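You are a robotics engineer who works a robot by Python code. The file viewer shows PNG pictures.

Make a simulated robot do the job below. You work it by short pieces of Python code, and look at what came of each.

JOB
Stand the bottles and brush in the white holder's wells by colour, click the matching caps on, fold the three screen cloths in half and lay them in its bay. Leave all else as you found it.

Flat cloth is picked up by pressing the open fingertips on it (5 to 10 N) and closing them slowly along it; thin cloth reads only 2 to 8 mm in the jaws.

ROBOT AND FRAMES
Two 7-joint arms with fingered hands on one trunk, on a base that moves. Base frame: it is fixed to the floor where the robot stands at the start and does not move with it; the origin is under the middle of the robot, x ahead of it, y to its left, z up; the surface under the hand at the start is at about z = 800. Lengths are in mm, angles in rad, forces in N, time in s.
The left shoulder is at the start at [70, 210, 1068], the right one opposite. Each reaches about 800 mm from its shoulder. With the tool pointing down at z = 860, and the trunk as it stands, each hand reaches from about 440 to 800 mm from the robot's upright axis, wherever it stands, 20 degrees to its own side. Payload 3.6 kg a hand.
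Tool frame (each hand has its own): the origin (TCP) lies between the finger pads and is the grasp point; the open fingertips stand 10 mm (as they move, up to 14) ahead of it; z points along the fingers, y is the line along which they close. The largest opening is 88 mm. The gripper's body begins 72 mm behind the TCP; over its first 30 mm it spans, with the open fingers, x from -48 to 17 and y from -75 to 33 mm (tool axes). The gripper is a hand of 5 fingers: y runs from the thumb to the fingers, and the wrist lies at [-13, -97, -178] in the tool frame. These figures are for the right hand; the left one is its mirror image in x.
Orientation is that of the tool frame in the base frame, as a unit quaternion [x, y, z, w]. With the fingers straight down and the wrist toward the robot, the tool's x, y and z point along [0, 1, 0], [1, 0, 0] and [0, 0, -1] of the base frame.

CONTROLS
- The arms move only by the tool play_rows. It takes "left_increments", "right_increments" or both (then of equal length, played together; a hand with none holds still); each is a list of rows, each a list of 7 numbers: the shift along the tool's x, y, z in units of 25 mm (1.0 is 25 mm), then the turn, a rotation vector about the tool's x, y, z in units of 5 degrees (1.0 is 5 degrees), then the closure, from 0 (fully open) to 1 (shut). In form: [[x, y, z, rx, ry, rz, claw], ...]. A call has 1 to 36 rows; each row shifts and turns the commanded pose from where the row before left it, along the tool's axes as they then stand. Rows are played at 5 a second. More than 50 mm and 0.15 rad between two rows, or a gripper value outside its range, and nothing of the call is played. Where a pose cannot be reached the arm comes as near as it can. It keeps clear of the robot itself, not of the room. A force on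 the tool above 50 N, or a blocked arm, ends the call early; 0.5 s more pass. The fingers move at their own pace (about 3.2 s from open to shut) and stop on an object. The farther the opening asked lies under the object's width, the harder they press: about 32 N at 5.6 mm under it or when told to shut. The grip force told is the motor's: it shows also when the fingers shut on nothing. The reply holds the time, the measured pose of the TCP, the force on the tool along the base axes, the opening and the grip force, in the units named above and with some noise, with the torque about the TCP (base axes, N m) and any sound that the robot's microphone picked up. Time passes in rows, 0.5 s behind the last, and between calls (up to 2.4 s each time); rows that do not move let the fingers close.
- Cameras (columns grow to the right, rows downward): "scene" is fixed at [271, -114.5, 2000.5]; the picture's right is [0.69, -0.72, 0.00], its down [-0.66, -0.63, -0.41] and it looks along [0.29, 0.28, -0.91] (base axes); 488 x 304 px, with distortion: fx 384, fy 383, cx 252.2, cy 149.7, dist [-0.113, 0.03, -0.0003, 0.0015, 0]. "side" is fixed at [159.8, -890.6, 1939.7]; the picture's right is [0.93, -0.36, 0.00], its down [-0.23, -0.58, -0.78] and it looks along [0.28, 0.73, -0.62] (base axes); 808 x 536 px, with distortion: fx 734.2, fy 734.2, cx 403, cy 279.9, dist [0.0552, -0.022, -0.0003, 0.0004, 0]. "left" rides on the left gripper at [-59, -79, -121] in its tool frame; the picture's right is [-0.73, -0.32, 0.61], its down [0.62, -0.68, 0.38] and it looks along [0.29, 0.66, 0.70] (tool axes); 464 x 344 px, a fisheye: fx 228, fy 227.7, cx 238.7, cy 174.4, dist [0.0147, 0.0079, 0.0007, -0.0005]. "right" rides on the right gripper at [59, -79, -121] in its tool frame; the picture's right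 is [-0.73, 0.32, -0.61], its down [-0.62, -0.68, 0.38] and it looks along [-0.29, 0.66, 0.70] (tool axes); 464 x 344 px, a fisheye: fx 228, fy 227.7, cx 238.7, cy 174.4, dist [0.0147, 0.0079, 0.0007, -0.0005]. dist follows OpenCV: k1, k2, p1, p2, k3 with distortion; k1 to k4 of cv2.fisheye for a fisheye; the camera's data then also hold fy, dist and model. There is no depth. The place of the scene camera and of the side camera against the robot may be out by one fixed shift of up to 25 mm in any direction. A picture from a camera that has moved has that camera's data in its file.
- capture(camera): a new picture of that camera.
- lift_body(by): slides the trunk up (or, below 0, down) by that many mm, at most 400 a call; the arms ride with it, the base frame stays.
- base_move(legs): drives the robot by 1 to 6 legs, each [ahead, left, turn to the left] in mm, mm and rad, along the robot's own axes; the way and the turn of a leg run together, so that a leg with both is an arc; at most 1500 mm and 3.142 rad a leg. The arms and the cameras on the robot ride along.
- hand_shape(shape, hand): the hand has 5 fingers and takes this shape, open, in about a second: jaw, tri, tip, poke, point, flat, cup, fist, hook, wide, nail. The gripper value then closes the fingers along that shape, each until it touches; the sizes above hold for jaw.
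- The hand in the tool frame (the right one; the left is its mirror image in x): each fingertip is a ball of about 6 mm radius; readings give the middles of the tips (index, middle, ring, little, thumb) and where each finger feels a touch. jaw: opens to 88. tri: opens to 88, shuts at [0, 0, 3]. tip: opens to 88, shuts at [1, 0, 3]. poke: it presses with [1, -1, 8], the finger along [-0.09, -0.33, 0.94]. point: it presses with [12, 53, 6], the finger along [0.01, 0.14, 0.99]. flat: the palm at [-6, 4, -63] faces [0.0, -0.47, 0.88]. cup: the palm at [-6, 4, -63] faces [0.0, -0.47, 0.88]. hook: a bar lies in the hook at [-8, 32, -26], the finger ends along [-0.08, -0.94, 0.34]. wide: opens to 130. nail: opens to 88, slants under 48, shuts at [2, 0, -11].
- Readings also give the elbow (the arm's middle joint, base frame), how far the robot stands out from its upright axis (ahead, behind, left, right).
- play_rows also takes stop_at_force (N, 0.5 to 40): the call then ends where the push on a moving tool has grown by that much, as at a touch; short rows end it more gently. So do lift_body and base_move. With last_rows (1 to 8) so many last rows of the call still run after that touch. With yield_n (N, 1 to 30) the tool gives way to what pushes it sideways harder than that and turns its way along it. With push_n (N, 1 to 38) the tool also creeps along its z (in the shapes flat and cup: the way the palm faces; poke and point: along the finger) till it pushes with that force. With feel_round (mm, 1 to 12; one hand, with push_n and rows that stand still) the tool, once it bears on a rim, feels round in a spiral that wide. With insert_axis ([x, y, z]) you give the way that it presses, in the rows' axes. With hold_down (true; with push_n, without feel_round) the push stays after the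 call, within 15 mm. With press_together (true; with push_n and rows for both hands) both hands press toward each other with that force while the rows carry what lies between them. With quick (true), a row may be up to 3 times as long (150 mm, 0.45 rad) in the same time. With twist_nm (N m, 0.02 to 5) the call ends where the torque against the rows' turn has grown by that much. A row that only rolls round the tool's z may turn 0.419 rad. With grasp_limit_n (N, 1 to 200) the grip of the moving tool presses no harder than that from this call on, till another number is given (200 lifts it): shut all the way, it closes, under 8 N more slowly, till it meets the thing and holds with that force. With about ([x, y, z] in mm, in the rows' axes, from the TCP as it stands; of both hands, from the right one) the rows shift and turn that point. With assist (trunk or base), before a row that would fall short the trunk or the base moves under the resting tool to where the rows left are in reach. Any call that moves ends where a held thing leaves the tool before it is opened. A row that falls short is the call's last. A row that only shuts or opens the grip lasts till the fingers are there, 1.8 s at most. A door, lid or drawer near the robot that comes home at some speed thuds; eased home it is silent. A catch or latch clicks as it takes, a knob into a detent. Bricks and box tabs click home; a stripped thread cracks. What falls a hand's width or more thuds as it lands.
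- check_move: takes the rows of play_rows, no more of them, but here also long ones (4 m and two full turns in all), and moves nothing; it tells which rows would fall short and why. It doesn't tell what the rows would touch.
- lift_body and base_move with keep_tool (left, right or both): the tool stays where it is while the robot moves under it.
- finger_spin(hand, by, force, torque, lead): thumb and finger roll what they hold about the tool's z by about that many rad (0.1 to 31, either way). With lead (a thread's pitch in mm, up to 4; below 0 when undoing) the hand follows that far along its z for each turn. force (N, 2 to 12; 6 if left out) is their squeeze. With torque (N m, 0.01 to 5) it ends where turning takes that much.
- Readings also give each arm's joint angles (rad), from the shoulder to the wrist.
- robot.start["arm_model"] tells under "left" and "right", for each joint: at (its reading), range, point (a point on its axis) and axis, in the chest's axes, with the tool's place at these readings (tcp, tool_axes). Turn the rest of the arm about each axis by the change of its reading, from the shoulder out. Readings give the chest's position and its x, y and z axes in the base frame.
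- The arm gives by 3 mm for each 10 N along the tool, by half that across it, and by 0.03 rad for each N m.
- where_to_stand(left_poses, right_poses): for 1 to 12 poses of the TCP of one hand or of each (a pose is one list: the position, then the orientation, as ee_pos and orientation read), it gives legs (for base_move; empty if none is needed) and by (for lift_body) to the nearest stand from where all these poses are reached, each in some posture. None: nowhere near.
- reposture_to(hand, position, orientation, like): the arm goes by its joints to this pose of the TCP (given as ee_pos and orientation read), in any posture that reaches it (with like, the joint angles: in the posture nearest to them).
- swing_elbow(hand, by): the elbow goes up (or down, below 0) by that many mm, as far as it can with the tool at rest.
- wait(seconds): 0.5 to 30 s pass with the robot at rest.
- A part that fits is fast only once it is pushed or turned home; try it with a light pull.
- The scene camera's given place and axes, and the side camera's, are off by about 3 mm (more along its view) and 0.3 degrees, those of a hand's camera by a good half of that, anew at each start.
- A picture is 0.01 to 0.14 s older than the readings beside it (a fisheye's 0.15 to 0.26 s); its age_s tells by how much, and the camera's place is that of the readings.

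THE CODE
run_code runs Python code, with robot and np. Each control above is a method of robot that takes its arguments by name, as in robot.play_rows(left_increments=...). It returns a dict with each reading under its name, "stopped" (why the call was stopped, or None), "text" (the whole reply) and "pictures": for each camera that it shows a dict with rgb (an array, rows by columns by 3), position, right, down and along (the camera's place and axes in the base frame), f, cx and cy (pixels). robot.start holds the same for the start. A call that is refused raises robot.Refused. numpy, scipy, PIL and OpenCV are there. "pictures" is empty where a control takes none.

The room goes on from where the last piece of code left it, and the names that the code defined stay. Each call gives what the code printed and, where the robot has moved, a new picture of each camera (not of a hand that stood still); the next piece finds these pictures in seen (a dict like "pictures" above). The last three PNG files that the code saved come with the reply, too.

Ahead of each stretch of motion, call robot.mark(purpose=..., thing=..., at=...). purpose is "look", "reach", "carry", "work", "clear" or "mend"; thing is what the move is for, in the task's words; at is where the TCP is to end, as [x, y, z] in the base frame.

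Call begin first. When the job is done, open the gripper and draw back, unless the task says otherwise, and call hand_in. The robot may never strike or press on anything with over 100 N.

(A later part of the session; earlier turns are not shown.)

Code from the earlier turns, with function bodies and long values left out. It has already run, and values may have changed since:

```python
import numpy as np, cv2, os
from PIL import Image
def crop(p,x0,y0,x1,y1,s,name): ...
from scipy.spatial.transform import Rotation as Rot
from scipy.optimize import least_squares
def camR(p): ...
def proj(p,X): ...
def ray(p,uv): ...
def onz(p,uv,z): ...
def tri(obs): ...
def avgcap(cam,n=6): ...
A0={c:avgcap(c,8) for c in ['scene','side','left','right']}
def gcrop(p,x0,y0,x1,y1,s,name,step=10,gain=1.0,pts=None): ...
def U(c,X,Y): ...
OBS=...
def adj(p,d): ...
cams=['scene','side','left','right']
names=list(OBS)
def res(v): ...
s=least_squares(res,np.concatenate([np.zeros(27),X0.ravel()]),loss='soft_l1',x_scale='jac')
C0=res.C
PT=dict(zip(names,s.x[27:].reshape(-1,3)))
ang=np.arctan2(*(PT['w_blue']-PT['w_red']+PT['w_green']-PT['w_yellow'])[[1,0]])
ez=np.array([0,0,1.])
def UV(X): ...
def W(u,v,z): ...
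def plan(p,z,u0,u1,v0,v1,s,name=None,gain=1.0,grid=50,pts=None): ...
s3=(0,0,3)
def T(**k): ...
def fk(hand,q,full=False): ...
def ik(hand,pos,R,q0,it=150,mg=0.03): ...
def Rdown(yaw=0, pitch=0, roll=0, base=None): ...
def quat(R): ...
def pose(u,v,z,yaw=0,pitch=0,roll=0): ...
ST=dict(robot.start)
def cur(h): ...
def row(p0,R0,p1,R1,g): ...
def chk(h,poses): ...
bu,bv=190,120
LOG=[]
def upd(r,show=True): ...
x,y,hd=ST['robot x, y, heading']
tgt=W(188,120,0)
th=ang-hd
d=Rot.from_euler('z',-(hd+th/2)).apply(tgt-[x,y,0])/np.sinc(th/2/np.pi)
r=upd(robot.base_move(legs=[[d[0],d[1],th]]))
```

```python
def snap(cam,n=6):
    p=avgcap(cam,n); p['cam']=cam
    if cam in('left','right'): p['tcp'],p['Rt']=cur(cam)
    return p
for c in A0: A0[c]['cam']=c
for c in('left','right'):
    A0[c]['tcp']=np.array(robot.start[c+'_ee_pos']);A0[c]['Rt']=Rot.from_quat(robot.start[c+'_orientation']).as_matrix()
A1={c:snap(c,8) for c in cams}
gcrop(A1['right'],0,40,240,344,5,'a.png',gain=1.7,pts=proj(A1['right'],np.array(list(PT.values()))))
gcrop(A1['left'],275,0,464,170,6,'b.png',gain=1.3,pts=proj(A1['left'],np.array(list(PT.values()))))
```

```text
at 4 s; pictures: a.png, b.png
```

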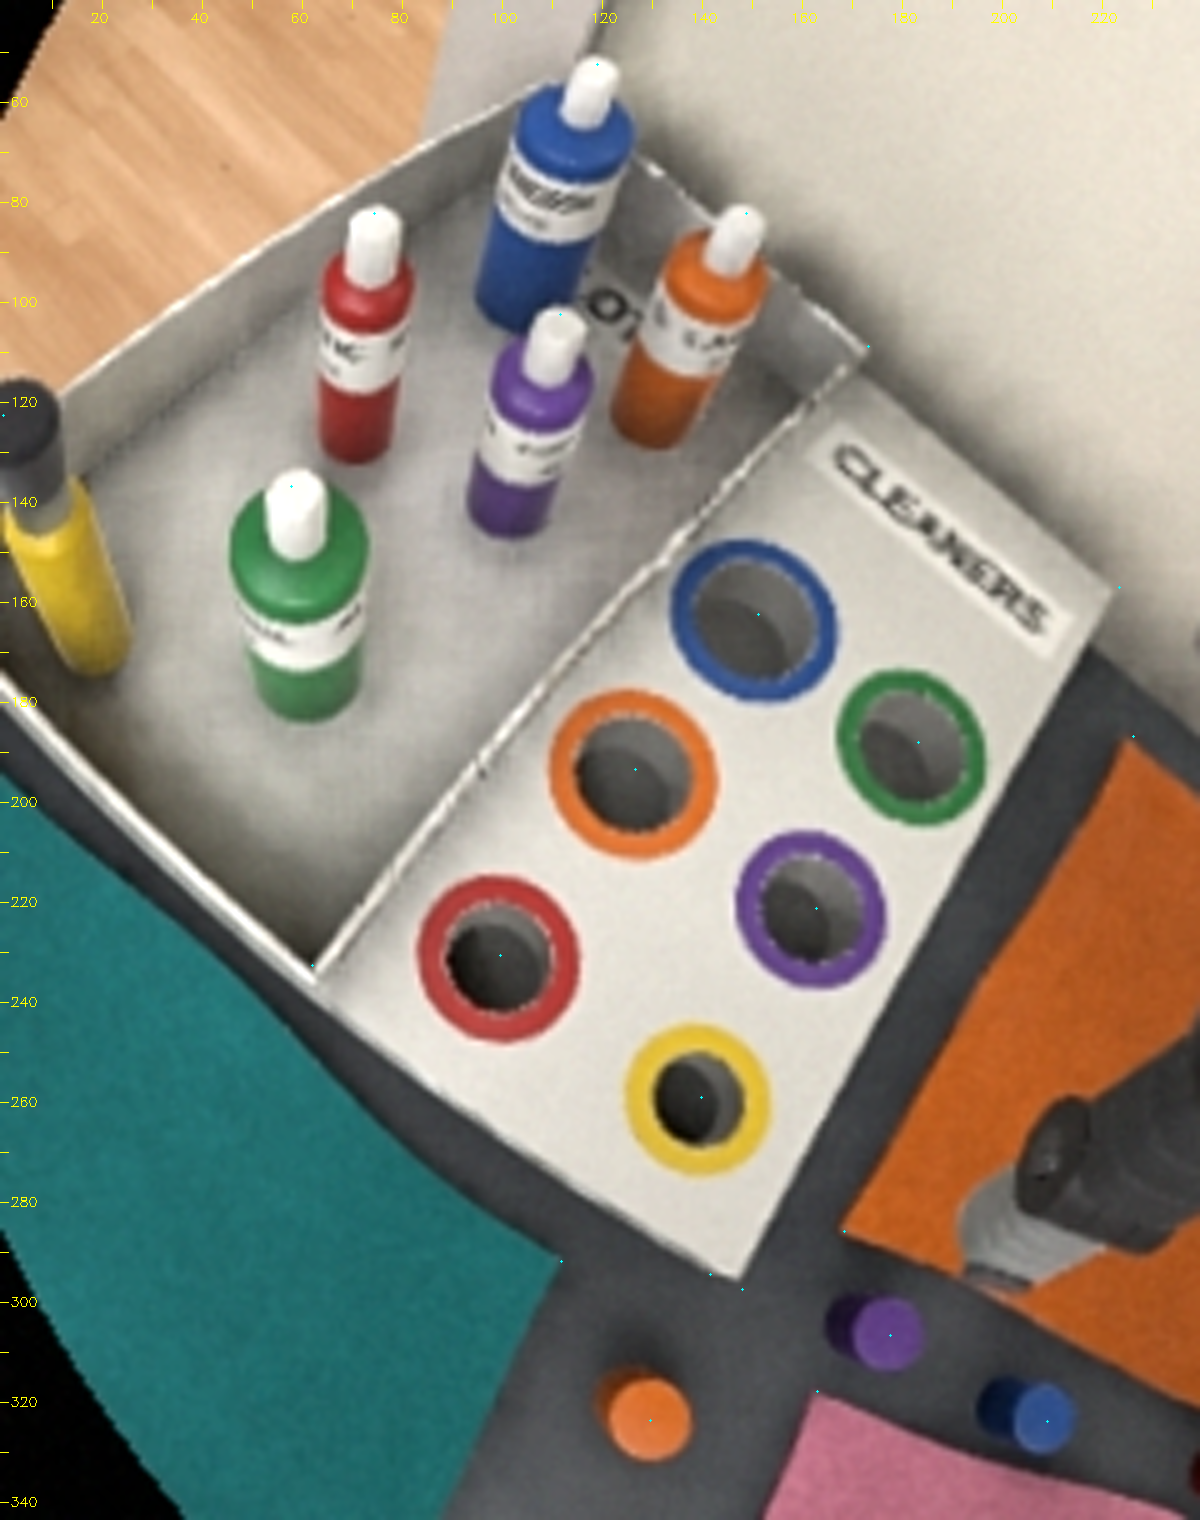

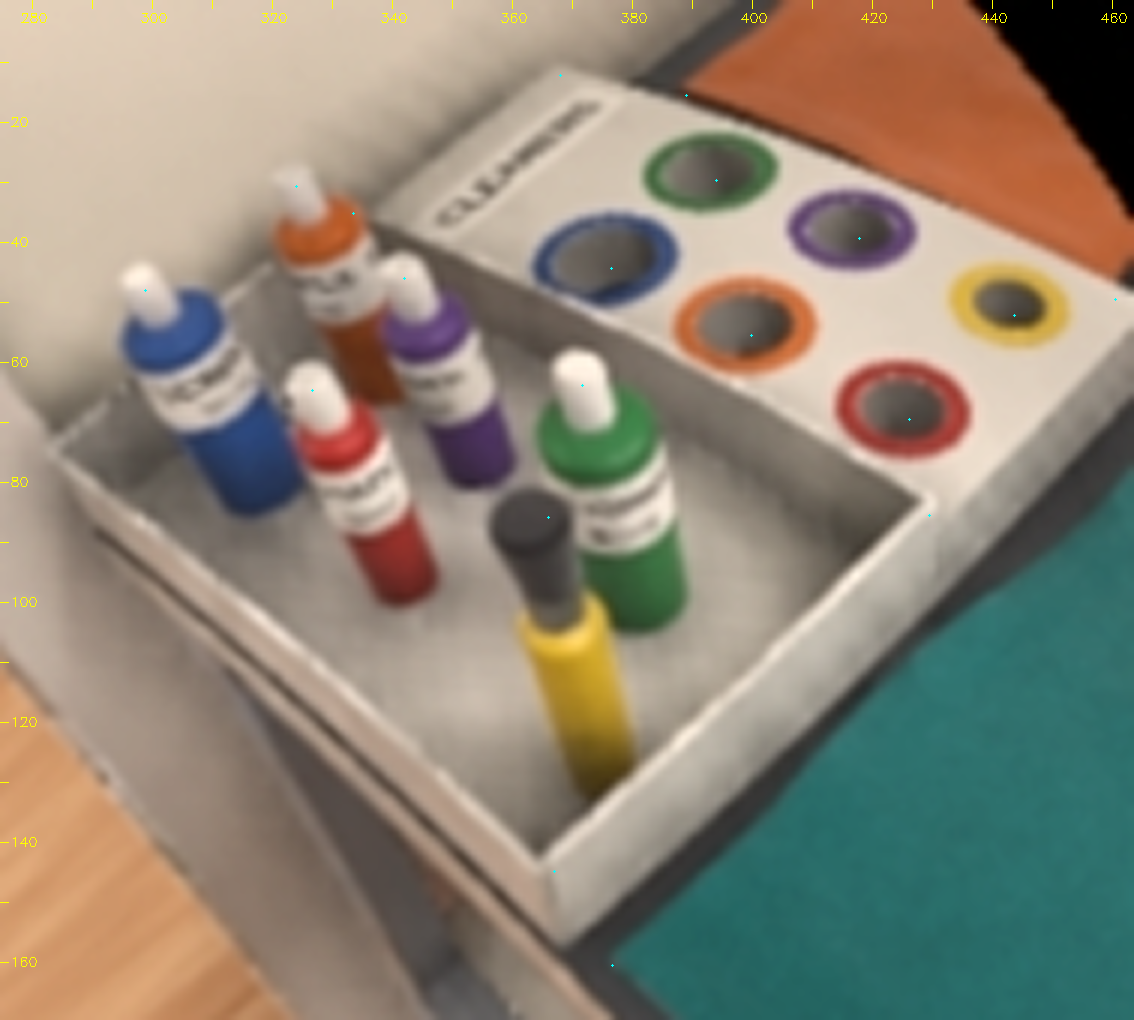

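```python
from scipy.ndimage import map_coordinates, gaussian_filter1d
HUE=dict(blue=218,green=135,orange=22,purple=272,red=358,yellow=48)
def samp(p,uv):
    im=p.setdefault('_f',p['rgb'].astype(np.float32))
    sh=uv.shape[:-1];q=uv.reshape(-1,2)
    return np.stack([map_coordinates(im[...,k],[q[:,1],q[:,0]],order=1,mode='nearest') for k in range(3)],-1).reshape(*sh,3)
def iscol(rgb,col,smin=.28,tol=20):
    h=cv2.cvtColor(np.asarray(rgb,np.float32).reshape(-1,1,3)/255,cv2.COLOR_RGB2HSV).reshape(*np.shape(rgb)[:-1],3)
    dh=np.abs((h[...,0]-HUE[col]+180)%360-180)
    t={'orange':12,'red':12,'yellow':13}.get(col,28)
    return (dh<t)&(h[...,1]>smin+(0.2 if col in('orange','yellow','red') else 0))&(h[...,2]>.05)
def edges(p,P,N,col,rng=3.0,ins=1.6):
    # P: predicted px, N: outward unit normals px. returns px of edges, mask
    s=np.arange(-rng-2,rng+2.01,.2)
    uv=P[:,None]+N[:,None]*s[None,:,None]
    I=samp(p,uv); G=np.linalg.norm(gaussian_filter1d(I,3,axis=1,order=1),axis=2)
    Ii=samp(p,uv-N[:,None]*ins);Io=samp(p,uv+N[:,None]*ins*1.3)
    ok=iscol(Ii,col)&~iscol(Io,col)&(np.abs(s)<=rng)[None] if col else np.broadcast_to((np.abs(s)<=rng)[None],G.shape)
    pk=np.zeros_like(G,bool);pk[:,1:-1]=(G[:,1:-1]>=G[:,:-2])&(G[:,1:-1]>=G[:,2:])
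    Gm=G*ok*pk;k=Gm.argmax(1);good=Gm.max(1)>0.8
    k=np.clip(k,1,len(s)-2);i=np.arange(len(P))
    a,b,c=G[i,k-1],G[i,k],G[i,k+1];off=np.clip(.5*(a-c)/np.minimum(a-2*b+c,-1e-6),-1,1)
    E=P+N*(s[k]+.2*off)[:,None]
    H,Wd=p['rgb'].shape[:2]
    good&=(E[:,0]>3)&(E[:,0]<Wd-4)&(E[:,1]>3)&(E[:,1]<H-4)
    if p['model']=='fisheye': good&=np.hypot(E[:,0]-p['cx'],E[:,1]-p['cy'])<255
    return E,good
def circ_edges(p,c,r,col,inward=False,n=40,rng=3.0,ins=1.6):
    t=np.linspace(0,2*np.pi,n,endpoint=False);D=np.stack([np.cos(t),np.sin(t),0*t],1);Tn=np.stack([-np.sin(t),np.cos(t),0*t],1)
    P=proj(p,c+r*D);T_=proj(p,c+r*D+.1*Tn)-P;N=np.stack([T_[:,1],-T_[:,0]],1);N/=np.linalg.norm(N,axis=1)[:,None]
    N*=np.sign(((proj(p,c+(r+.1)*D)-P)*N).sum(1))[:,None]
    if inward:N=-N
    E,g=edges(p,P,N,col,rng,ins);return E[g]
def cyl_edges(p,c,r,zs,col,axis=ez,rng=3.0,ins=1.6):
    out=[]
    for sg in(1,-1):
        C=np.array(c,float)+np.outer(zs,axis);w=p['position']-C;w-=np.outer(w@axis,axis);L=np.linalg.norm(w,axis=1)[:,None];w/=L
        l=np.cross(axis,w);ca=r/L;D=w*ca+sg*l*np.sqrt(1-ca**2)
        P=proj(p,C+r*D);T_=proj(p,C+r*D+.1*axis)-P;N=np.stack([T_[:,1],-T_[:,0]],1);N/=np.linalg.norm(N,axis=1)[:,None]
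        N*=np.sign(((proj(p,C+(r+.1)*D)-P)*N).sum(1))[:,None]
        E,g=edges(p,P,N,col,rng,ins);out.append(E[g])
    return np.vstack(out)
def r_circ(p,E,c,r):
    X=onz(p,E,c[2]);d=X-c;D=d/np.linalg.norm(d,axis=1)[:,None]
    P=proj(p,c+r*D);T_=proj(p,c+r*D+.1*np.cross(ez,D))-P;N=np.stack([T_[:,1],-T_[:,0]],1);N/=np.linalg.norm(N,axis=1)[:,None]
    return ((E-P)*N).sum(1)
def r_cyl(p,E,c,r,axis=ez):
    R_=ray(p,E);n=np.cross(R_,axis);n/=np.linalg.norm(n,axis=1)[:,None]
    return (np.abs(n@(c-p['position']))-r)*p['f']/np.linalg.norm(c-p['position'])
COLS=['blue','green','orange','purple','red','yellow']
WELL={c:PT['w_'+c].copy() for c in COLS}
RO=dict(zip(COLS,[27,25.7,24.5,23,21.5,20]));RI=dict(zip(COLS,[20.5,19,17.5,16.5,15,13]))
BOT={c:np.r_[PT['n_'+(c if c!='yellow' else 'brush')][:2],0] for c in COLS}
RB=dict(zip(COLS,[18.3,17,15.7,14.3,13,11]))
CAP={c:PT['c_'+c].copy() for c in COLS[:5]};RC=11.
VIEWS=[A0['scene'],A0['side'],A0['left'],A0['right'],A1['left'],A1['right']]
CAL=dict(sh=s.x[:3].copy(),scene=np.zeros(6),side=np.zeros(6),left=np.zeros(6),right=np.zeros(6))
def cal(p,CAL_=None,dv=None):
    C=CAL if CAL_ is None else CAL_;c=p['cam'];d=C[c].copy()
    if c in('scene','side'): d[:3]+=C['sh']
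    else: d=np.r_[p['Rt']@d[:3],p['Rt']@d[3:]]
    if dv is not None: d=d+dv
    return adj(p,d)
for c in cams:
    i=cams.index(c);d=s.x[3:27].reshape(4,6)[i].copy()
    if i>=2: d=np.r_[A0[c]['Rt'].T@d[:3],A0[c]['Rt'].T@d[3:]]
    CAL[c]=d
DV=[np.zeros(6) for _ in VIEWS]
PTS=[n for n in names if n.startswith(('teal','or_n','or_fl','pk','h_fr','h_nr_bot'))]
def extract(vi,what=('well','bot','cap')):
    p=cal(VIEWS[vi],dv=DV[vi]);F=[]
    k=1.0 if p['cam']=='scene' else 1.3
    for c in COLS:
        if 'well' in what:
            F.append((vi,'ro',c,circ_edges(p,WELL[c],RO[c],c,rng=2.5,ins=k)))
        if 'bot' in what:
            F.append((vi,'bot',c,cyl_edges(p,BOT[c]+[0,0,0],RB[c],np.r_[np.arange(810,840,3.),np.arange(868,876,3.)] if c!='yellow' else np.arange(812,862,3.),c,rng=2.5)))
        if 'cap' in what and c!='yellow':
            E=circ_edges(p,CAP[c],RC,c,rng=2.5)
            if len(E):
                X=onz(p,E,CAP[c][2])-CAP[c];w=CAP[c]-p['position'];w[2]=0
                E=E[(X@w)/np.linalg.norm(X,axis=1)/np.linalg.norm(w)>0.05]
            F.append((vi,'capt',c,E))
            F.append((vi,'caps',c,cyl_edges(p,CAP[c]*[1,1,0],RC,np.arange(804,820,3.),c,rng=2.5)))
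    return [f for f in F if len(f[3])>=4]
def bundle(FE):
    global RC
    nv=len(VIEWS)
    x0=np.concatenate([CAL['sh']]+[CAL[c] for c in cams]+DV+[WELL[c][:2] for c in COLS]+[[WELL['blue'][2]]]+[[RO[c] for c in COLS]]+[BOT[c][:2] for c in COLS]+[[RB[c] for c in COLS]]+[CAP[c][:2] for c in COLS[:5]]+[[CAP['blue'][2],RC]]+[PT[n] for n in PTS])
    def unp(x):
        i=0
        def tk(n):
            nonlocal i;i+=n;return x[i-n:i].copy()
        C=dict(sh=tk(3));
        for c in cams:C[c]=tk(6)
        D=[tk(6) for _ in range(nv)];w=tk(12).reshape(6,2);zw=tk(1);ro=tk(6);b=tk(12).reshape(6,2);rb=tk(6);cp=tk(10).reshape(5,2);zc,rc=tk(2);pt=tk(3*len(PTS)).reshape(-1,3)
        return C,D,{c:np.r_[w[k],zw] for k,c in enumerate(COLS)},dict(zip(COLS,ro)),{c:np.r_[b[k],0] for k,c in enumerate(COLS)},dict(zip(COLS,rb)),{c:np.r_[cp[k],zc] for k,c in enumerate(COLS[:5])},rc,dict(zip(PTS,pt))
    def f(x):
        C,D,w,ro,b,rb,cp,rc,pt=unp(x);o=[C['sh']/15]
        for c in cams:
            k=1 if c in('scene','side') else .55;o+=[C[c][:3]/(3*k),C[c][3:]/(.005*k)]
        for v,d in zip(VIEWS,D):
            k=1 if v['cam'] in('left','right') else .01;o+=[d[:3]/(.6*k),d[3:]/(.002*k)]
        Q=[cal(v,C,d) for v,d in zip(VIEWS,D)]
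        for vi,kind,c,E in FE:
            p=Q[vi];wt=1/.3*min(1,np.sqrt(8/len(E)))
            if kind=='ro':r=r_circ(p,E,w[c],ro[c])
            elif kind=='bot':r=r_cyl(p,E,b[c]+[0,0,840],rb[c])
            elif kind=='capt':r=r_circ(p,E,cp[c],rc)
            else:r=r_cyl(p,E,cp[c],rc)
            o.append(wt*np.sign(r)*.4*np.sqrt(np.log1p((r/.4)**2)))
        for n in PTS:
            for c,uv in OBS[n].items(): o.append((proj(Q[cams.index(c)],pt[n])[0]-uv)/.6)
        return np.concatenate(o)
    s=least_squares(f,x0,x_scale='jac',max_nfev=25)
    C,D,w,ro,b,rb,cp,RC,pt=unp(s.x);CAL.update(C);DV[:]=D;WELL.update(w);RO.update(ro);BOT.update(b);RB.update(rb);CAP.update(cp);PT.update(pt)
    print('cost',s.cost,len(s.fun))
def report():
    for c in cams:print(c,CAL[c]*[1,1,1,1e3,1e3,1e3])
    print('sh',CAL['sh']);
    for c in COLS: print(c,'well',UV(WELL[c]),round(RO[c],1),'bot',UV(BOT[c])[:2],round(RB[c],1),'cap',UV(CAP[c]) if c in CAP else '')
    print('RC',RC)
import time;t0=time.time()
for it in range(2):
    FE=sum([extract(i) for i in range(len(VIEWS))],[]);bundle(FE)
report();print(time.time()-t0);print([ (d*[1,1,1,1e3,1e3,1e3]) for d in DV[2:]])
gcrop(A1['right'],0,40,240,344,5,'a.png',gain=1.7,pts=np.vstack([f[3] for f in FE if f[0]==5]))
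gcrop(A1['left'],275,0,464,170,6,'b.png',gain=1.3,pts=np.vstack([f[3] for f in FE if f[0]==4]))
```

```text
cost 292.385908971002 2384
cost 301.2516714976357 2423
scene [ 0.6 -1.   0.6  2.2 -3.3 -2.8]
side [-0.2  0.7 -0.5 -1.   2.6 -2.9]
left [ 0.2 -0.6  2.8  1.1 -1.9 -0. ]
right [ 0.2  0.7 -3.  -1.4 -2.9  0.1]
sh [ 9.3 -8.5  2.4]
blue well [869.8 159.5 833. ] 27.2 bot [924.9 302.7] 17.4 cap [708.7 -40.8 824.4]
green well [869.6  96.5 833. ] 25.9 bot [776.1 256.4] 16.7 cap [524.6  78.7 824.4]
orange well [805.7 159.5 833. ] 24.4 bot [922.2 236.6] 14.8 cap [660.1  65.6 824.4]
purple well [805.6  96.5 833. ] 22.9 bot [860.1 247.8] 14.0 cap [712.1  16.1 824.4]
red well [741.7 159.7 833. ] 21.3 bot [842.4 301.6] 12.0 cap [ 715.  -128.5  824.4]
yellow well [741.5  96.6 833. ] 20.0 bot [737.8 310.5] 10.8 cap 
RC 10.383833042795949
139.5228407382965
[array([ 0.1,  0.2, -0.2, -0.7, -0.2,  0.7]), array([ 0.1, -0.3,  0.1, -0.2, -1.3,  1. ]), array([-0.1, -0.2, -0.1, -0.5,  0.7, -0.7]), array([-0.1,  0.3,  0.3, -1.4,  0.3, -1. ])]
at 4 s; pictures: a.png, b.png
```

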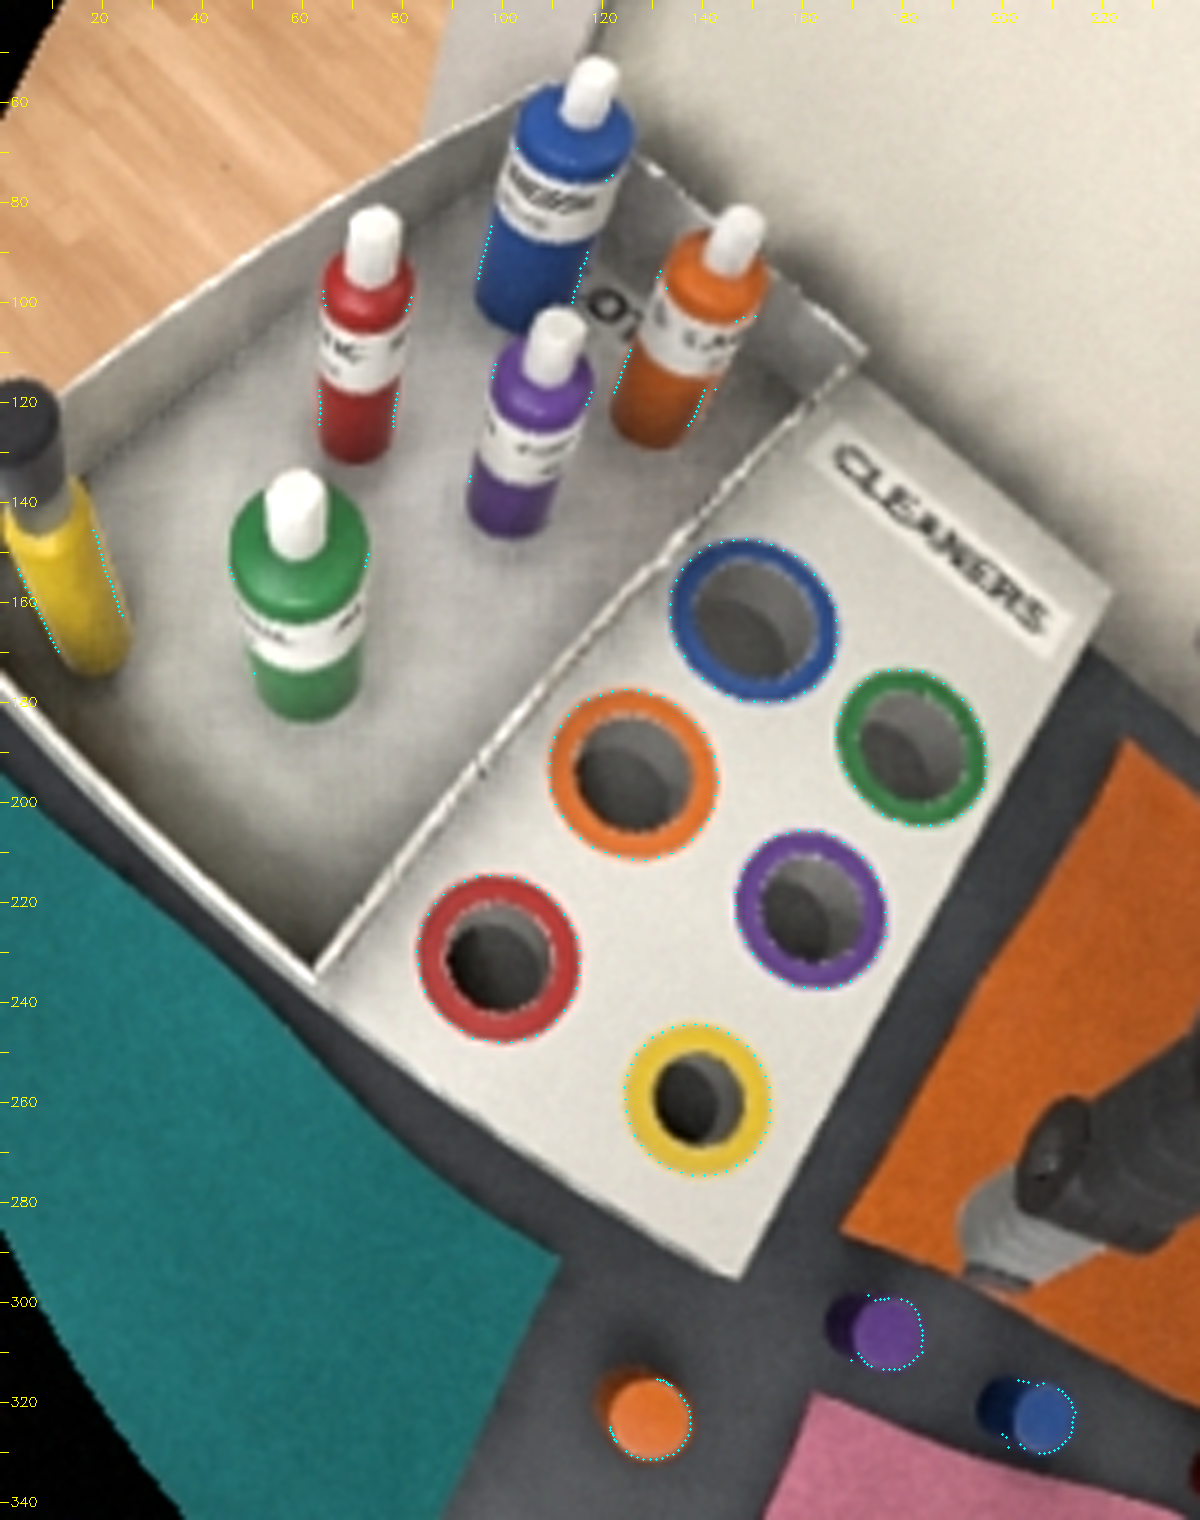

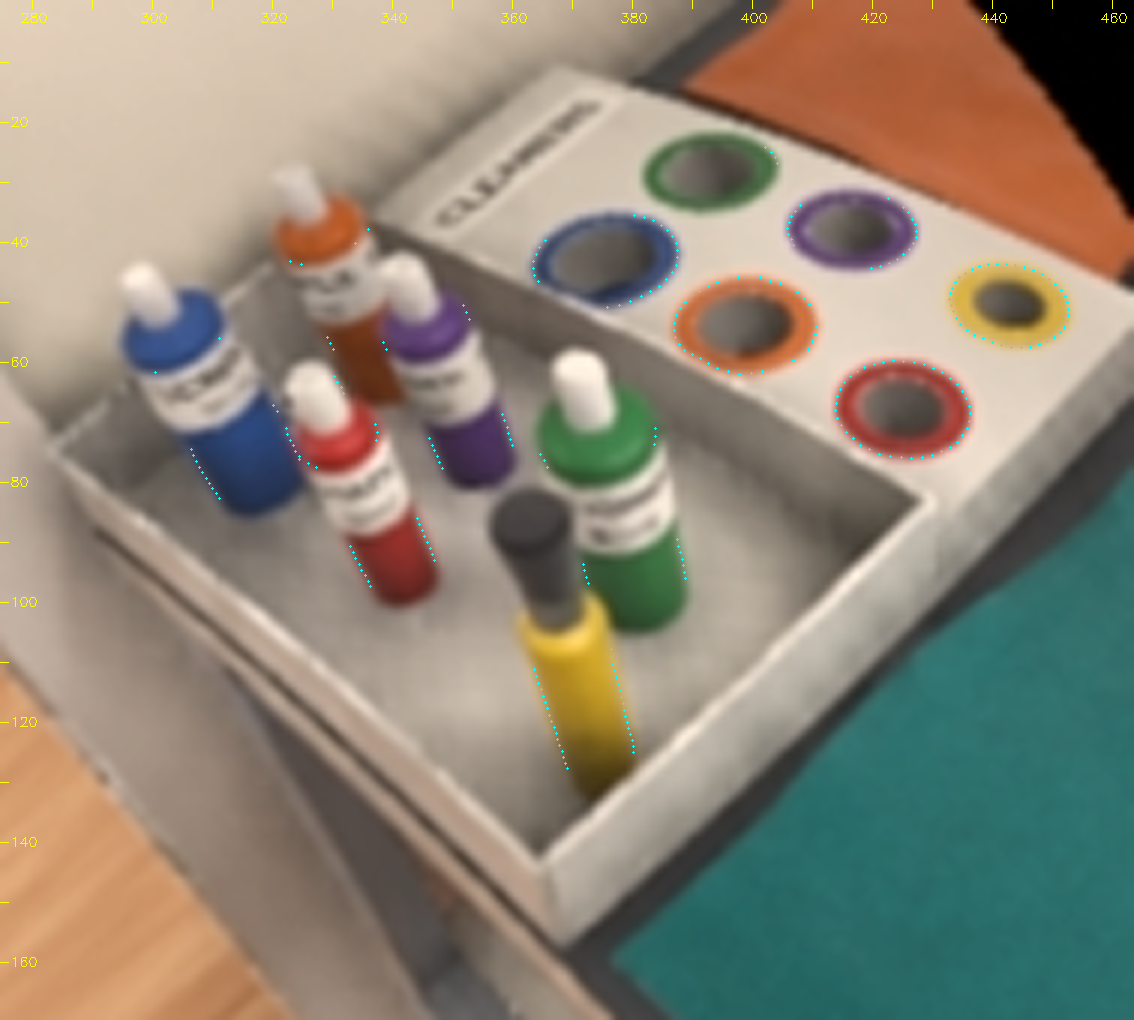

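```python
pr=cal(A1['right'],dv=DV[5])
for c in COLS:
    E=circ_edges(pr,WELL[c],RO[c]-7,c,inward=True,rng=2.5,ins=1.5);print(c,len(E),np.median(np.linalg.norm(onz(pr,E,833)-WELL[c],axis=1)).round(1))
def elev(p,c,z0=795,z1=935,hw=28,s=6,gain=1.):
    w=p['position']-c;w[2]=0;w/=np.linalg.norm(w);l=np.cross(ez,w)
    zs=np.arange(z1,z0,-1/s);ls=np.arange(-hw,hw,1/s);Z,L=np.meshgrid(zs,ls,indexing='ij')
    X=c*[1,1,0]+L[...,None]*l+Z[...,None]*ez
    uv=proj(p,X.reshape(-1,3)).reshape(len(zs),len(ls),2).astype(np.float32)
    im=np.clip(cv2.remap(p['rgb'],uv[...,0],uv[...,1],cv2.INTER_CUBIC)*float(gain),0,255).astype(np.uint8)
    for z in range(int(z0//10+1)*10,int(z1),10):
        y=int((z1-z)*s);cv2.line(im,(0,y),(25,y),(0,255,255),1);cv2.line(im,(hw*s-4,y),(hw*s+4,y),(0,255,255),1);cv2.putText(im,str(z),(0,y-2),0,.4,(0,255,255),1)
    d=p['position']-(c*[1,1,0]+[0,0,(z0+z1)/2]);cv2.putText(im,'tan %.2f'%(d[2]/np.hypot(d[0],d[1])),(40,14),0,.5,(0,255,255),1)
    return im
ps=cal(A0['side'])
Image.fromarray(np.hstack([elev(ps,BOT[c],hw=22) for c in COLS])).save('a.png')
Image.fromarray(np.hstack([elev(cal(A1['left'],dv=DV[4]),BOT[c],hw=22,gain=1.2) for c in COLS])).save('b.png')
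Image.fromarray(np.hstack([elev(ps,CAP[c],780,850,hw=20,s=8) for c in ['blue','purple','red']]+[elev(cal(A0['right'],dv=DV[3]),CAP[c],780,850,hw=20,s=8,gain=1.7) for c in ['blue','orange']])).save('c.png')
```

```text
blue 40 20.8
green 40 18.9
orange 40 16.8
purple 40 15.6
red 40 13.8
yellow 37 12.5
at 4 s; pictures: a.png, b.png, c.png
```

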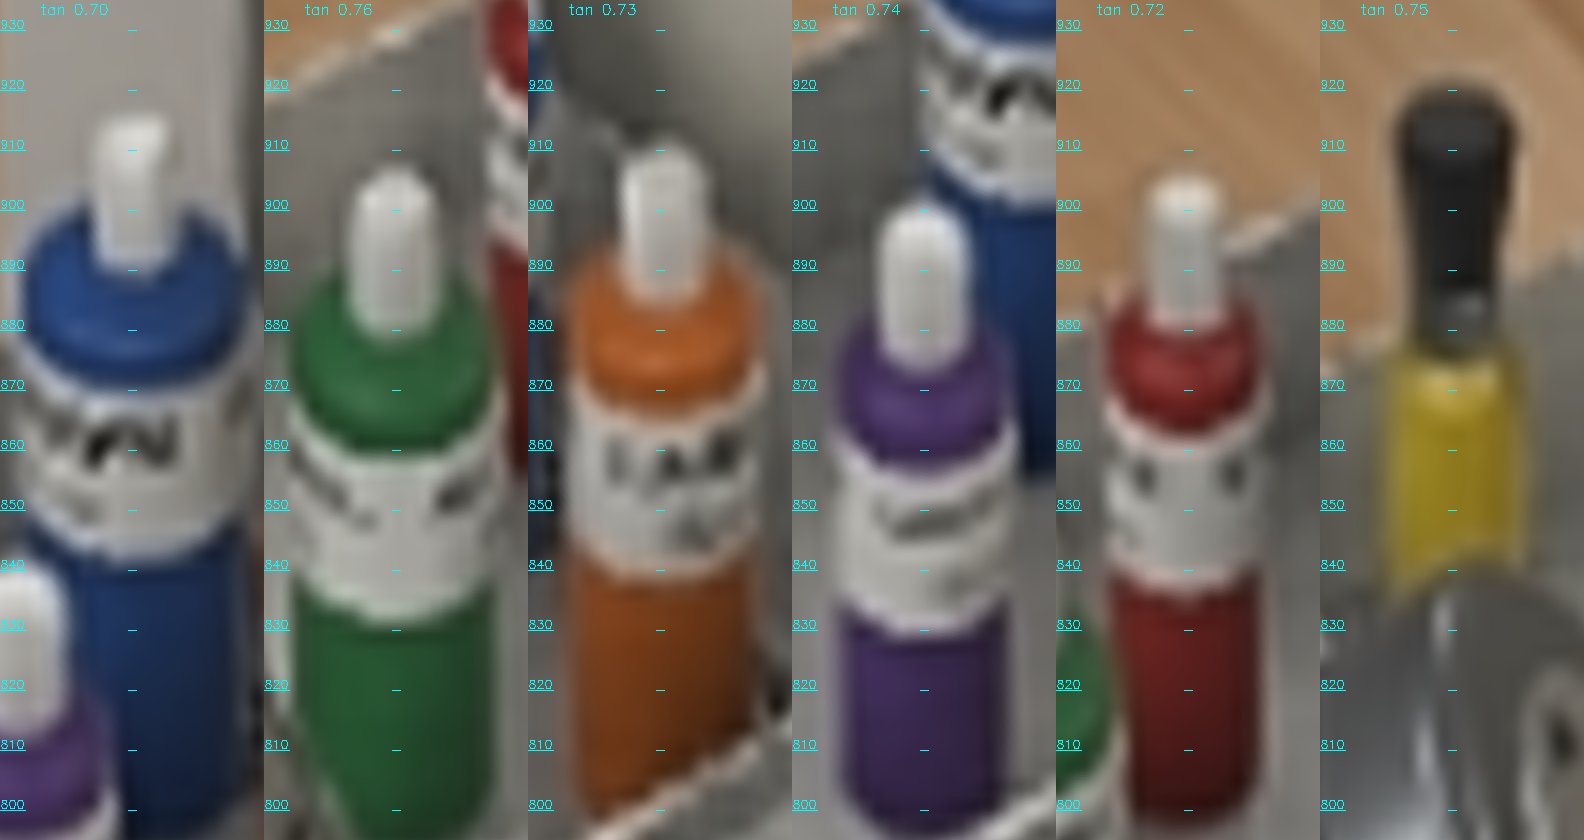

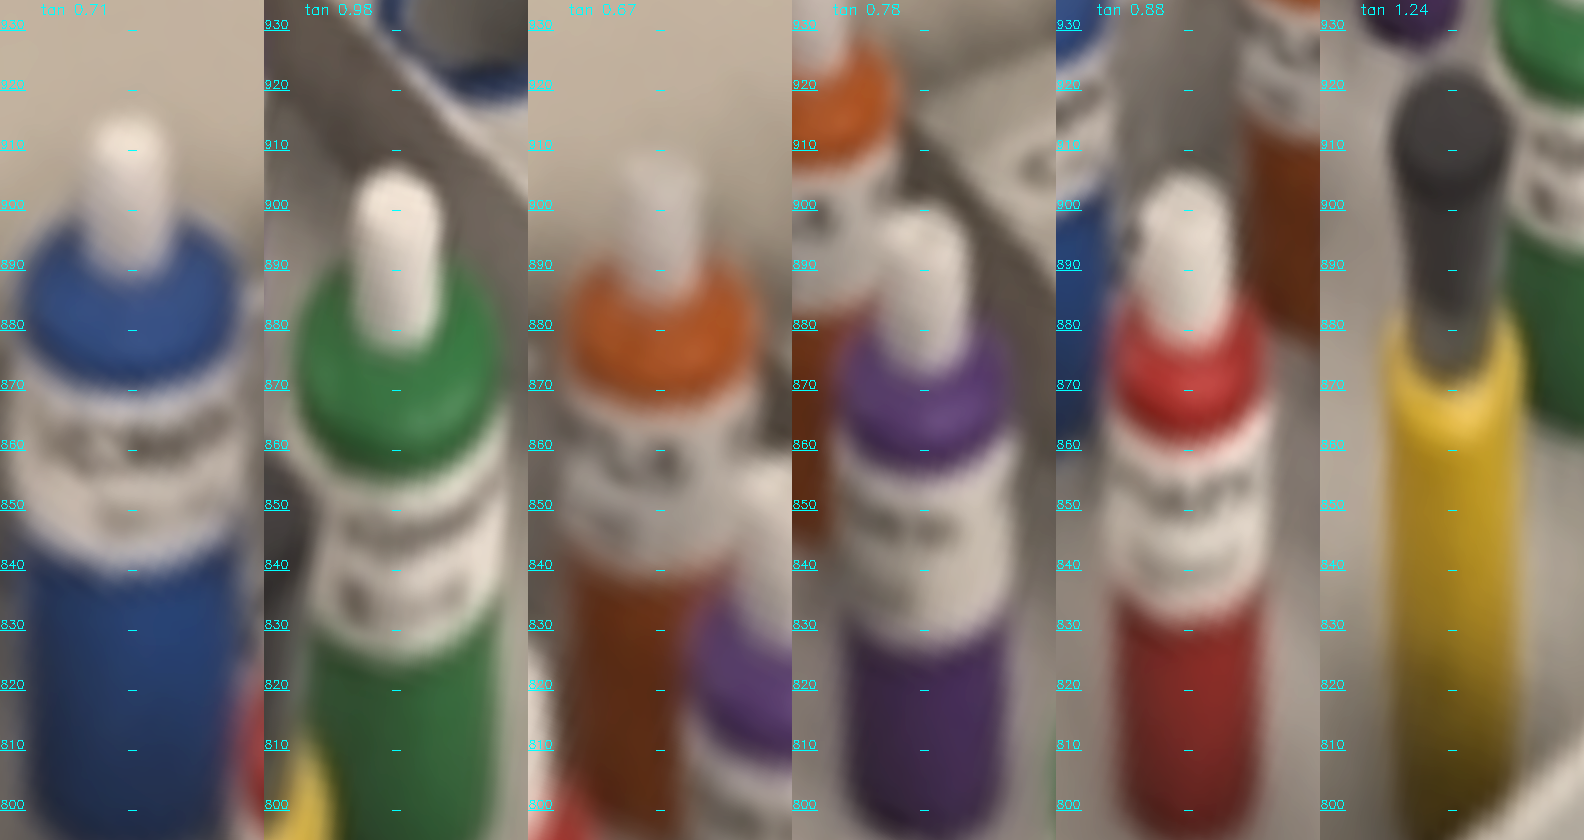

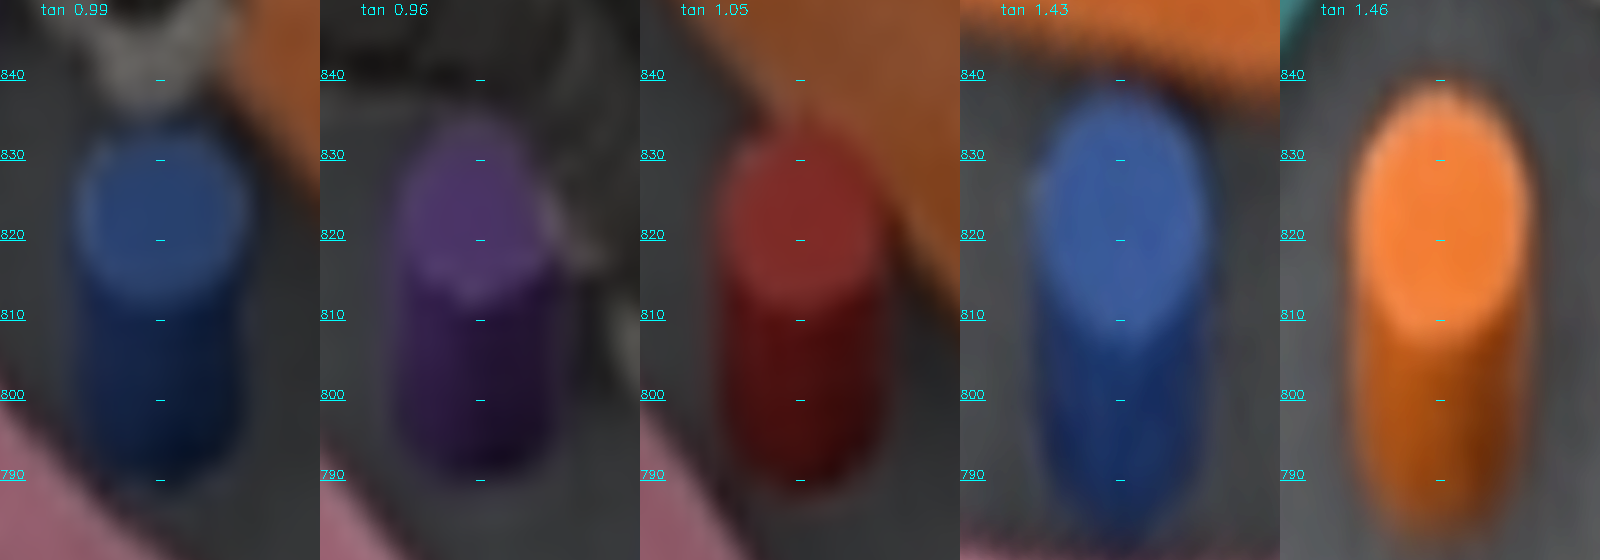

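```python
def handview(p,h,ax='yz',off=0,s=4,gain=1.5,rngs=((-160,100),(-220,30)),tp=None):
    t,R=cur(h) if tp is None else tp
    a=np.arange(rngs[0][0],rngs[0][1],1/s);b=np.arange(rngs[1][0],rngs[1][1],1/s);B,A_=np.meshgrid(b,a,indexing='ij')
    L=np.zeros(A_.shape+(3,))+off;L[...,'xyz'.index(ax[0])]=A_;L[...,'xyz'.index(ax[1])]=B
    uv=proj(p,L.reshape(-1,3)@R.T+t).reshape(*A_.shape,2).astype(np.float32)
    im=np.clip(cv2.remap(p['rgb'],uv[...,0],uv[...,1],cv2.INTER_CUBIC)*float(gain),0,255).astype(np.uint8);ov=im.copy()
    for k in range(rngs[0][0],rngs[0][1],20):
        x=int((k-rngs[0][0])*s);cv2.line(ov,(x,0),(x,im.shape[0]),(0,255,255),1)
        for i_ in(im,ov):cv2.putText(i_,str(k),(x+2,12),0,.45,(0,0,255),1)
    for k in range(rngs[1][0],rngs[1][1],20):
        y=int((k-rngs[1][0])*s);cv2.line(ov,(0,y),(im.shape[1],y),(0,255,255),1)
        for i_ in(im,ov):cv2.putText(i_,str(k),(2,y-2),0,.45,(0,0,255),1)
    return cv2.addWeighted(im,.75,ov,.25,0)
Image.fromarray(handview(cal(A1['side']),'left',off=-3)).save('a.png')
def chestT(): return np.array(ST['chest position']),np.array(ST['chest axes']).T
def ikw(h,p,R,q0):
    c,Rc=chestT();q,e=ik(h,Rc.T@(p-c),Rc.T@R,np.array(q0,float));P=fk(h,q,True)[2]
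    return q,e,UV(c+Rc@P[3])
for yaw in(0,-15,-30):
  for nm,pp in [('g',W(776,256,975)),('gl',W(776,256,862)),('b',W(925,303,872)),('o',W(922,237,867)),('wg',W(870,96,862)),('wy',W(741,96,864))]:
    q,e,el=ikw('left',pp,Rdown(yaw),[1.8,.6,1.6,1.4,1.6,-1.1,1.6]);print(yaw,nm,np.round(q,2).tolist(),round(e,1),el)
```

```text
0 g [2.32, -0.37, 2.54, 1.41, 1.25, 0.97, 2.32] 80.8 [ 496.7  236.5 1249.5]
0 gl [2.09, -0.37, 2.54, 1.49, 1.59, 0.85, 2.0] 84.3 [ 532.1  236.3 1192.3]
0 b [1.84, -0.37, 2.31, 0.93, 1.31, 0.66, 2.58] 0.0 [ 555.6  240.8 1125.9]
0 o [1.52, -0.37, 2.54, 0.22, 2.83, -0.78, 0.86] 105.4 [ 557.3  236.1 1028.8]
0 wg [1.38, -0.37, 2.54, 0.06, 2.83, -0.59, 0.96] 138.1 [548.7 236.1 987.8]
0 wy [1.35, -0.37, 2.54, 0.06, 2.83, -0.85, 0.89] 237.5 [546.4 236.1 980. ]
-15 g [2.33, -0.37, 2.54, 1.47, 1.39, 1.04, 1.97] 64.3 [ 495.   236.5 1251.7]
-15 gl [2.09, -0.37, 2.54, 1.52, 1.69, 0.95, 1.68] 67.2 [ 531.8  236.3 1192.9]
-15 b [1.84, -0.28, 2.37, 0.87, 1.4, 0.76, 2.24] 0.0 [ 562.3  265.5 1126.5]
-15 o [1.86, -0.37, 2.48, 0.86, 1.25, 0.67, 2.39] 0.0 [ 553.8  237.3 1129. ]
-15 wg [1.63, -0.37, 2.54, 0.23, 0.78, 0.93, 2.97] 46.4 [ 559.8  236.1 1061.4]
-15 wy [1.58, -0.37, 2.34, 0.06, 0.96, 1.31, 2.97] 132.6 [ 560.6  240.1 1050.2]
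-30 g [2.33, -0.37, 2.54, 1.48, 1.45, 1.12, 1.71] 46.9 [ 495.8  236.5 1250.7]
-30 gl [2.09, -0.37, 2.54, 1.52, 1.71, 1.04, 1.46] 49.3 [ 532.4  236.3 1191.6]
-30 b [1.78, -0.19, 2.35, 0.71, 1.45, 0.92, 2.02] 0.0 [ 569.9  293.1 1111.8]
-30 o [1.79, -0.32, 2.36, 0.74, 1.44, 0.86, 2.11] 0.0 [ 562.3  254.9 1111. ]
-30 wg [1.52, -0.34, 0.93, 0.06, 2.36, 1.04, 2.86] 33.0 [ 564.3  250.6 1069. ]
-30 wy [1.95, -0.37, 2.54, 1.88, -0.86, -1.38, 2.97] 309.3 [ 547.   236.2 1153.6]
at 4 s; pictures: a.png
```

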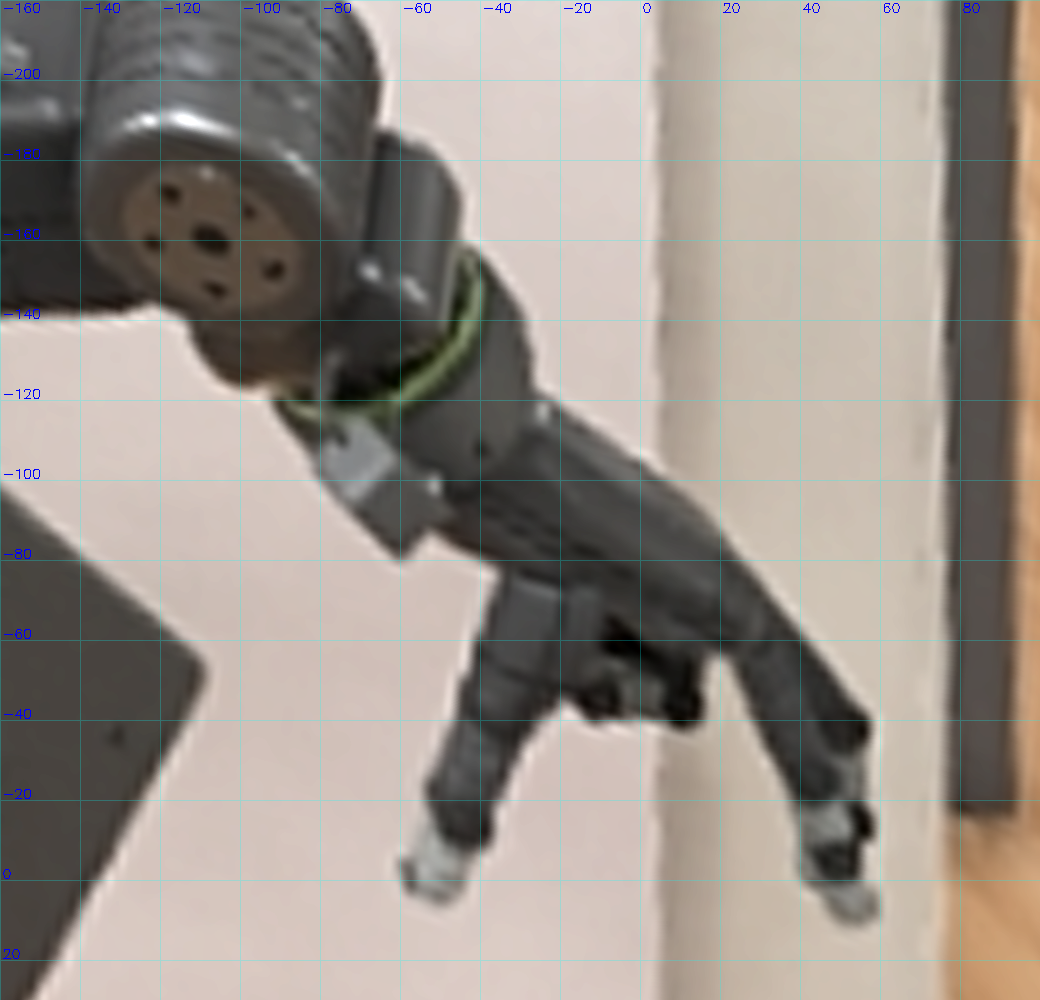

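```python
for yaw in(0,-15,-30):
  for nm,pp in [('g',W(776,256,975)),('gl',W(776,256,862)),('b',W(925,303,872)),('o',W(922,237,867)),('wg',W(870,96,862)),('wgu',W(870,96,960)),('wy',W(741,96,864))]:
    q,e,el=ikw('left',pp,Rdown(yaw),[1.8,.5,-1.5,1.4,1.4,-1.1,1.3]);print(yaw,nm,np.round(q,2).tolist(),round(e,1),el)
print(chk('right',[(W(715,-128,950),Rdown(35))]))
```

```text
0 g [1.86, 0.7, -1.69, 1.76, 1.23, -1.3, 1.13] 0.0 [ 511.8  508.3 1137.4]
0 gl [1.67, 0.71, -1.79, 1.8, 0.99, -1.15, 1.27] 0.0 [ 519.9  509.6 1086.9]
0 b [1.59, 0.42, -1.7, 0.93, 1.29, -0.94, 0.64] 0.0 [ 560.   431.  1070.8]
0 o [1.59, 0.29, -1.72, 0.9, 1.25, -0.96, 0.76] 0.0 [ 570.3  391.2 1070.6]
0 wg [1.62, 0.06, -1.78, 0.99, 1.15, -1.07, 1.11] 0.0 [ 575.3  321.  1077.4]
0 wgu [1.77, 0.05, -1.7, 0.96, 1.27, -1.2, 0.99] 0.0 [ 570.   318.9 1125.4]
0 wy [1.7, 0.27, -1.8, 1.7, 1.01, -1.31, 1.57] 0.0 [ 569.7  385.7 1099.6]
-15 g [1.82, 0.76, -1.64, 1.75, 1.32, -1.17, 0.81] 0.0 [ 504.6  521.7 1126.6]
-15 gl [1.66, 0.76, -1.77, 1.78, 1.08, -0.98, 0.95] 0.0 [ 510.   523.3 1083.1]
-15 b [1.54, 0.44, -1.58, 0.86, 1.43, -0.9, 0.22] 0.0 [ 558.2  435.8 1059.2]
-15 o [1.55, 0.32, -1.63, 0.86, 1.38, -0.9, 0.37] 0.0 [ 568.3  400.8 1060.8]
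-15 wg [1.6, 0.12, -1.74, 1.02, 1.23, -0.95, 0.8] 0.0 [ 575.6  340.5 1072.2]
-15 wgu [1.74, 0.11, -1.64, 0.99, 1.34, -1.1, 0.7] 0.0 [ 571.6  338.  1118.3]
-15 wy [1.68, 0.34, -1.78, 1.73, 1.01, -1.14, 1.31] 0.0 [ 565.4  408.3 1094.4]
-30 g [1.76, 0.79, -1.56, 1.7, 1.46, -1.1, 0.45] 0.0 [ 502.   528.6 1112.9]
-30 gl [1.63, 0.8, -1.73, 1.73, 1.27, -0.87, 0.55] 0.0 [ 504.1  531.1 1076.2]
-30 b [1.49, 0.4, -1.41, 0.71, 1.58, -0.97, -0.26] 0.0 [ 561.4  424.3 1047.3]
-30 o [1.5, 0.3, -1.47, 0.74, 1.53, -0.93, -0.1] 0.0 [ 568.9  395.1 1048.1]
-30 wg [1.56, 0.15, -1.65, 0.98, 1.37, -0.89, 0.4] 0.0 [ 575.2  350.4 1060.8]
-30 wgu [1.69, 0.14, -1.55, 0.95, 1.45, -1.06, 0.34] 0.0 [ 573.1  346.5 1106.4]
-30 wy [1.66, 0.4, -1.77, 1.72, 1.1, -0.98, 0.99] 0.0 [ 561.   425.3 1089.5]
every row is in reach
right fingertips at the last pose, as now bent (base frame): [[755.0, 54.0, 948.0], [766.0, 45.0, 947.0], [776.0, 35.0, 950.0], [784.0, 25.0, 966.0], [691.0, -21.0, 949.0]]
at 4 s; pictures: scene, side
```

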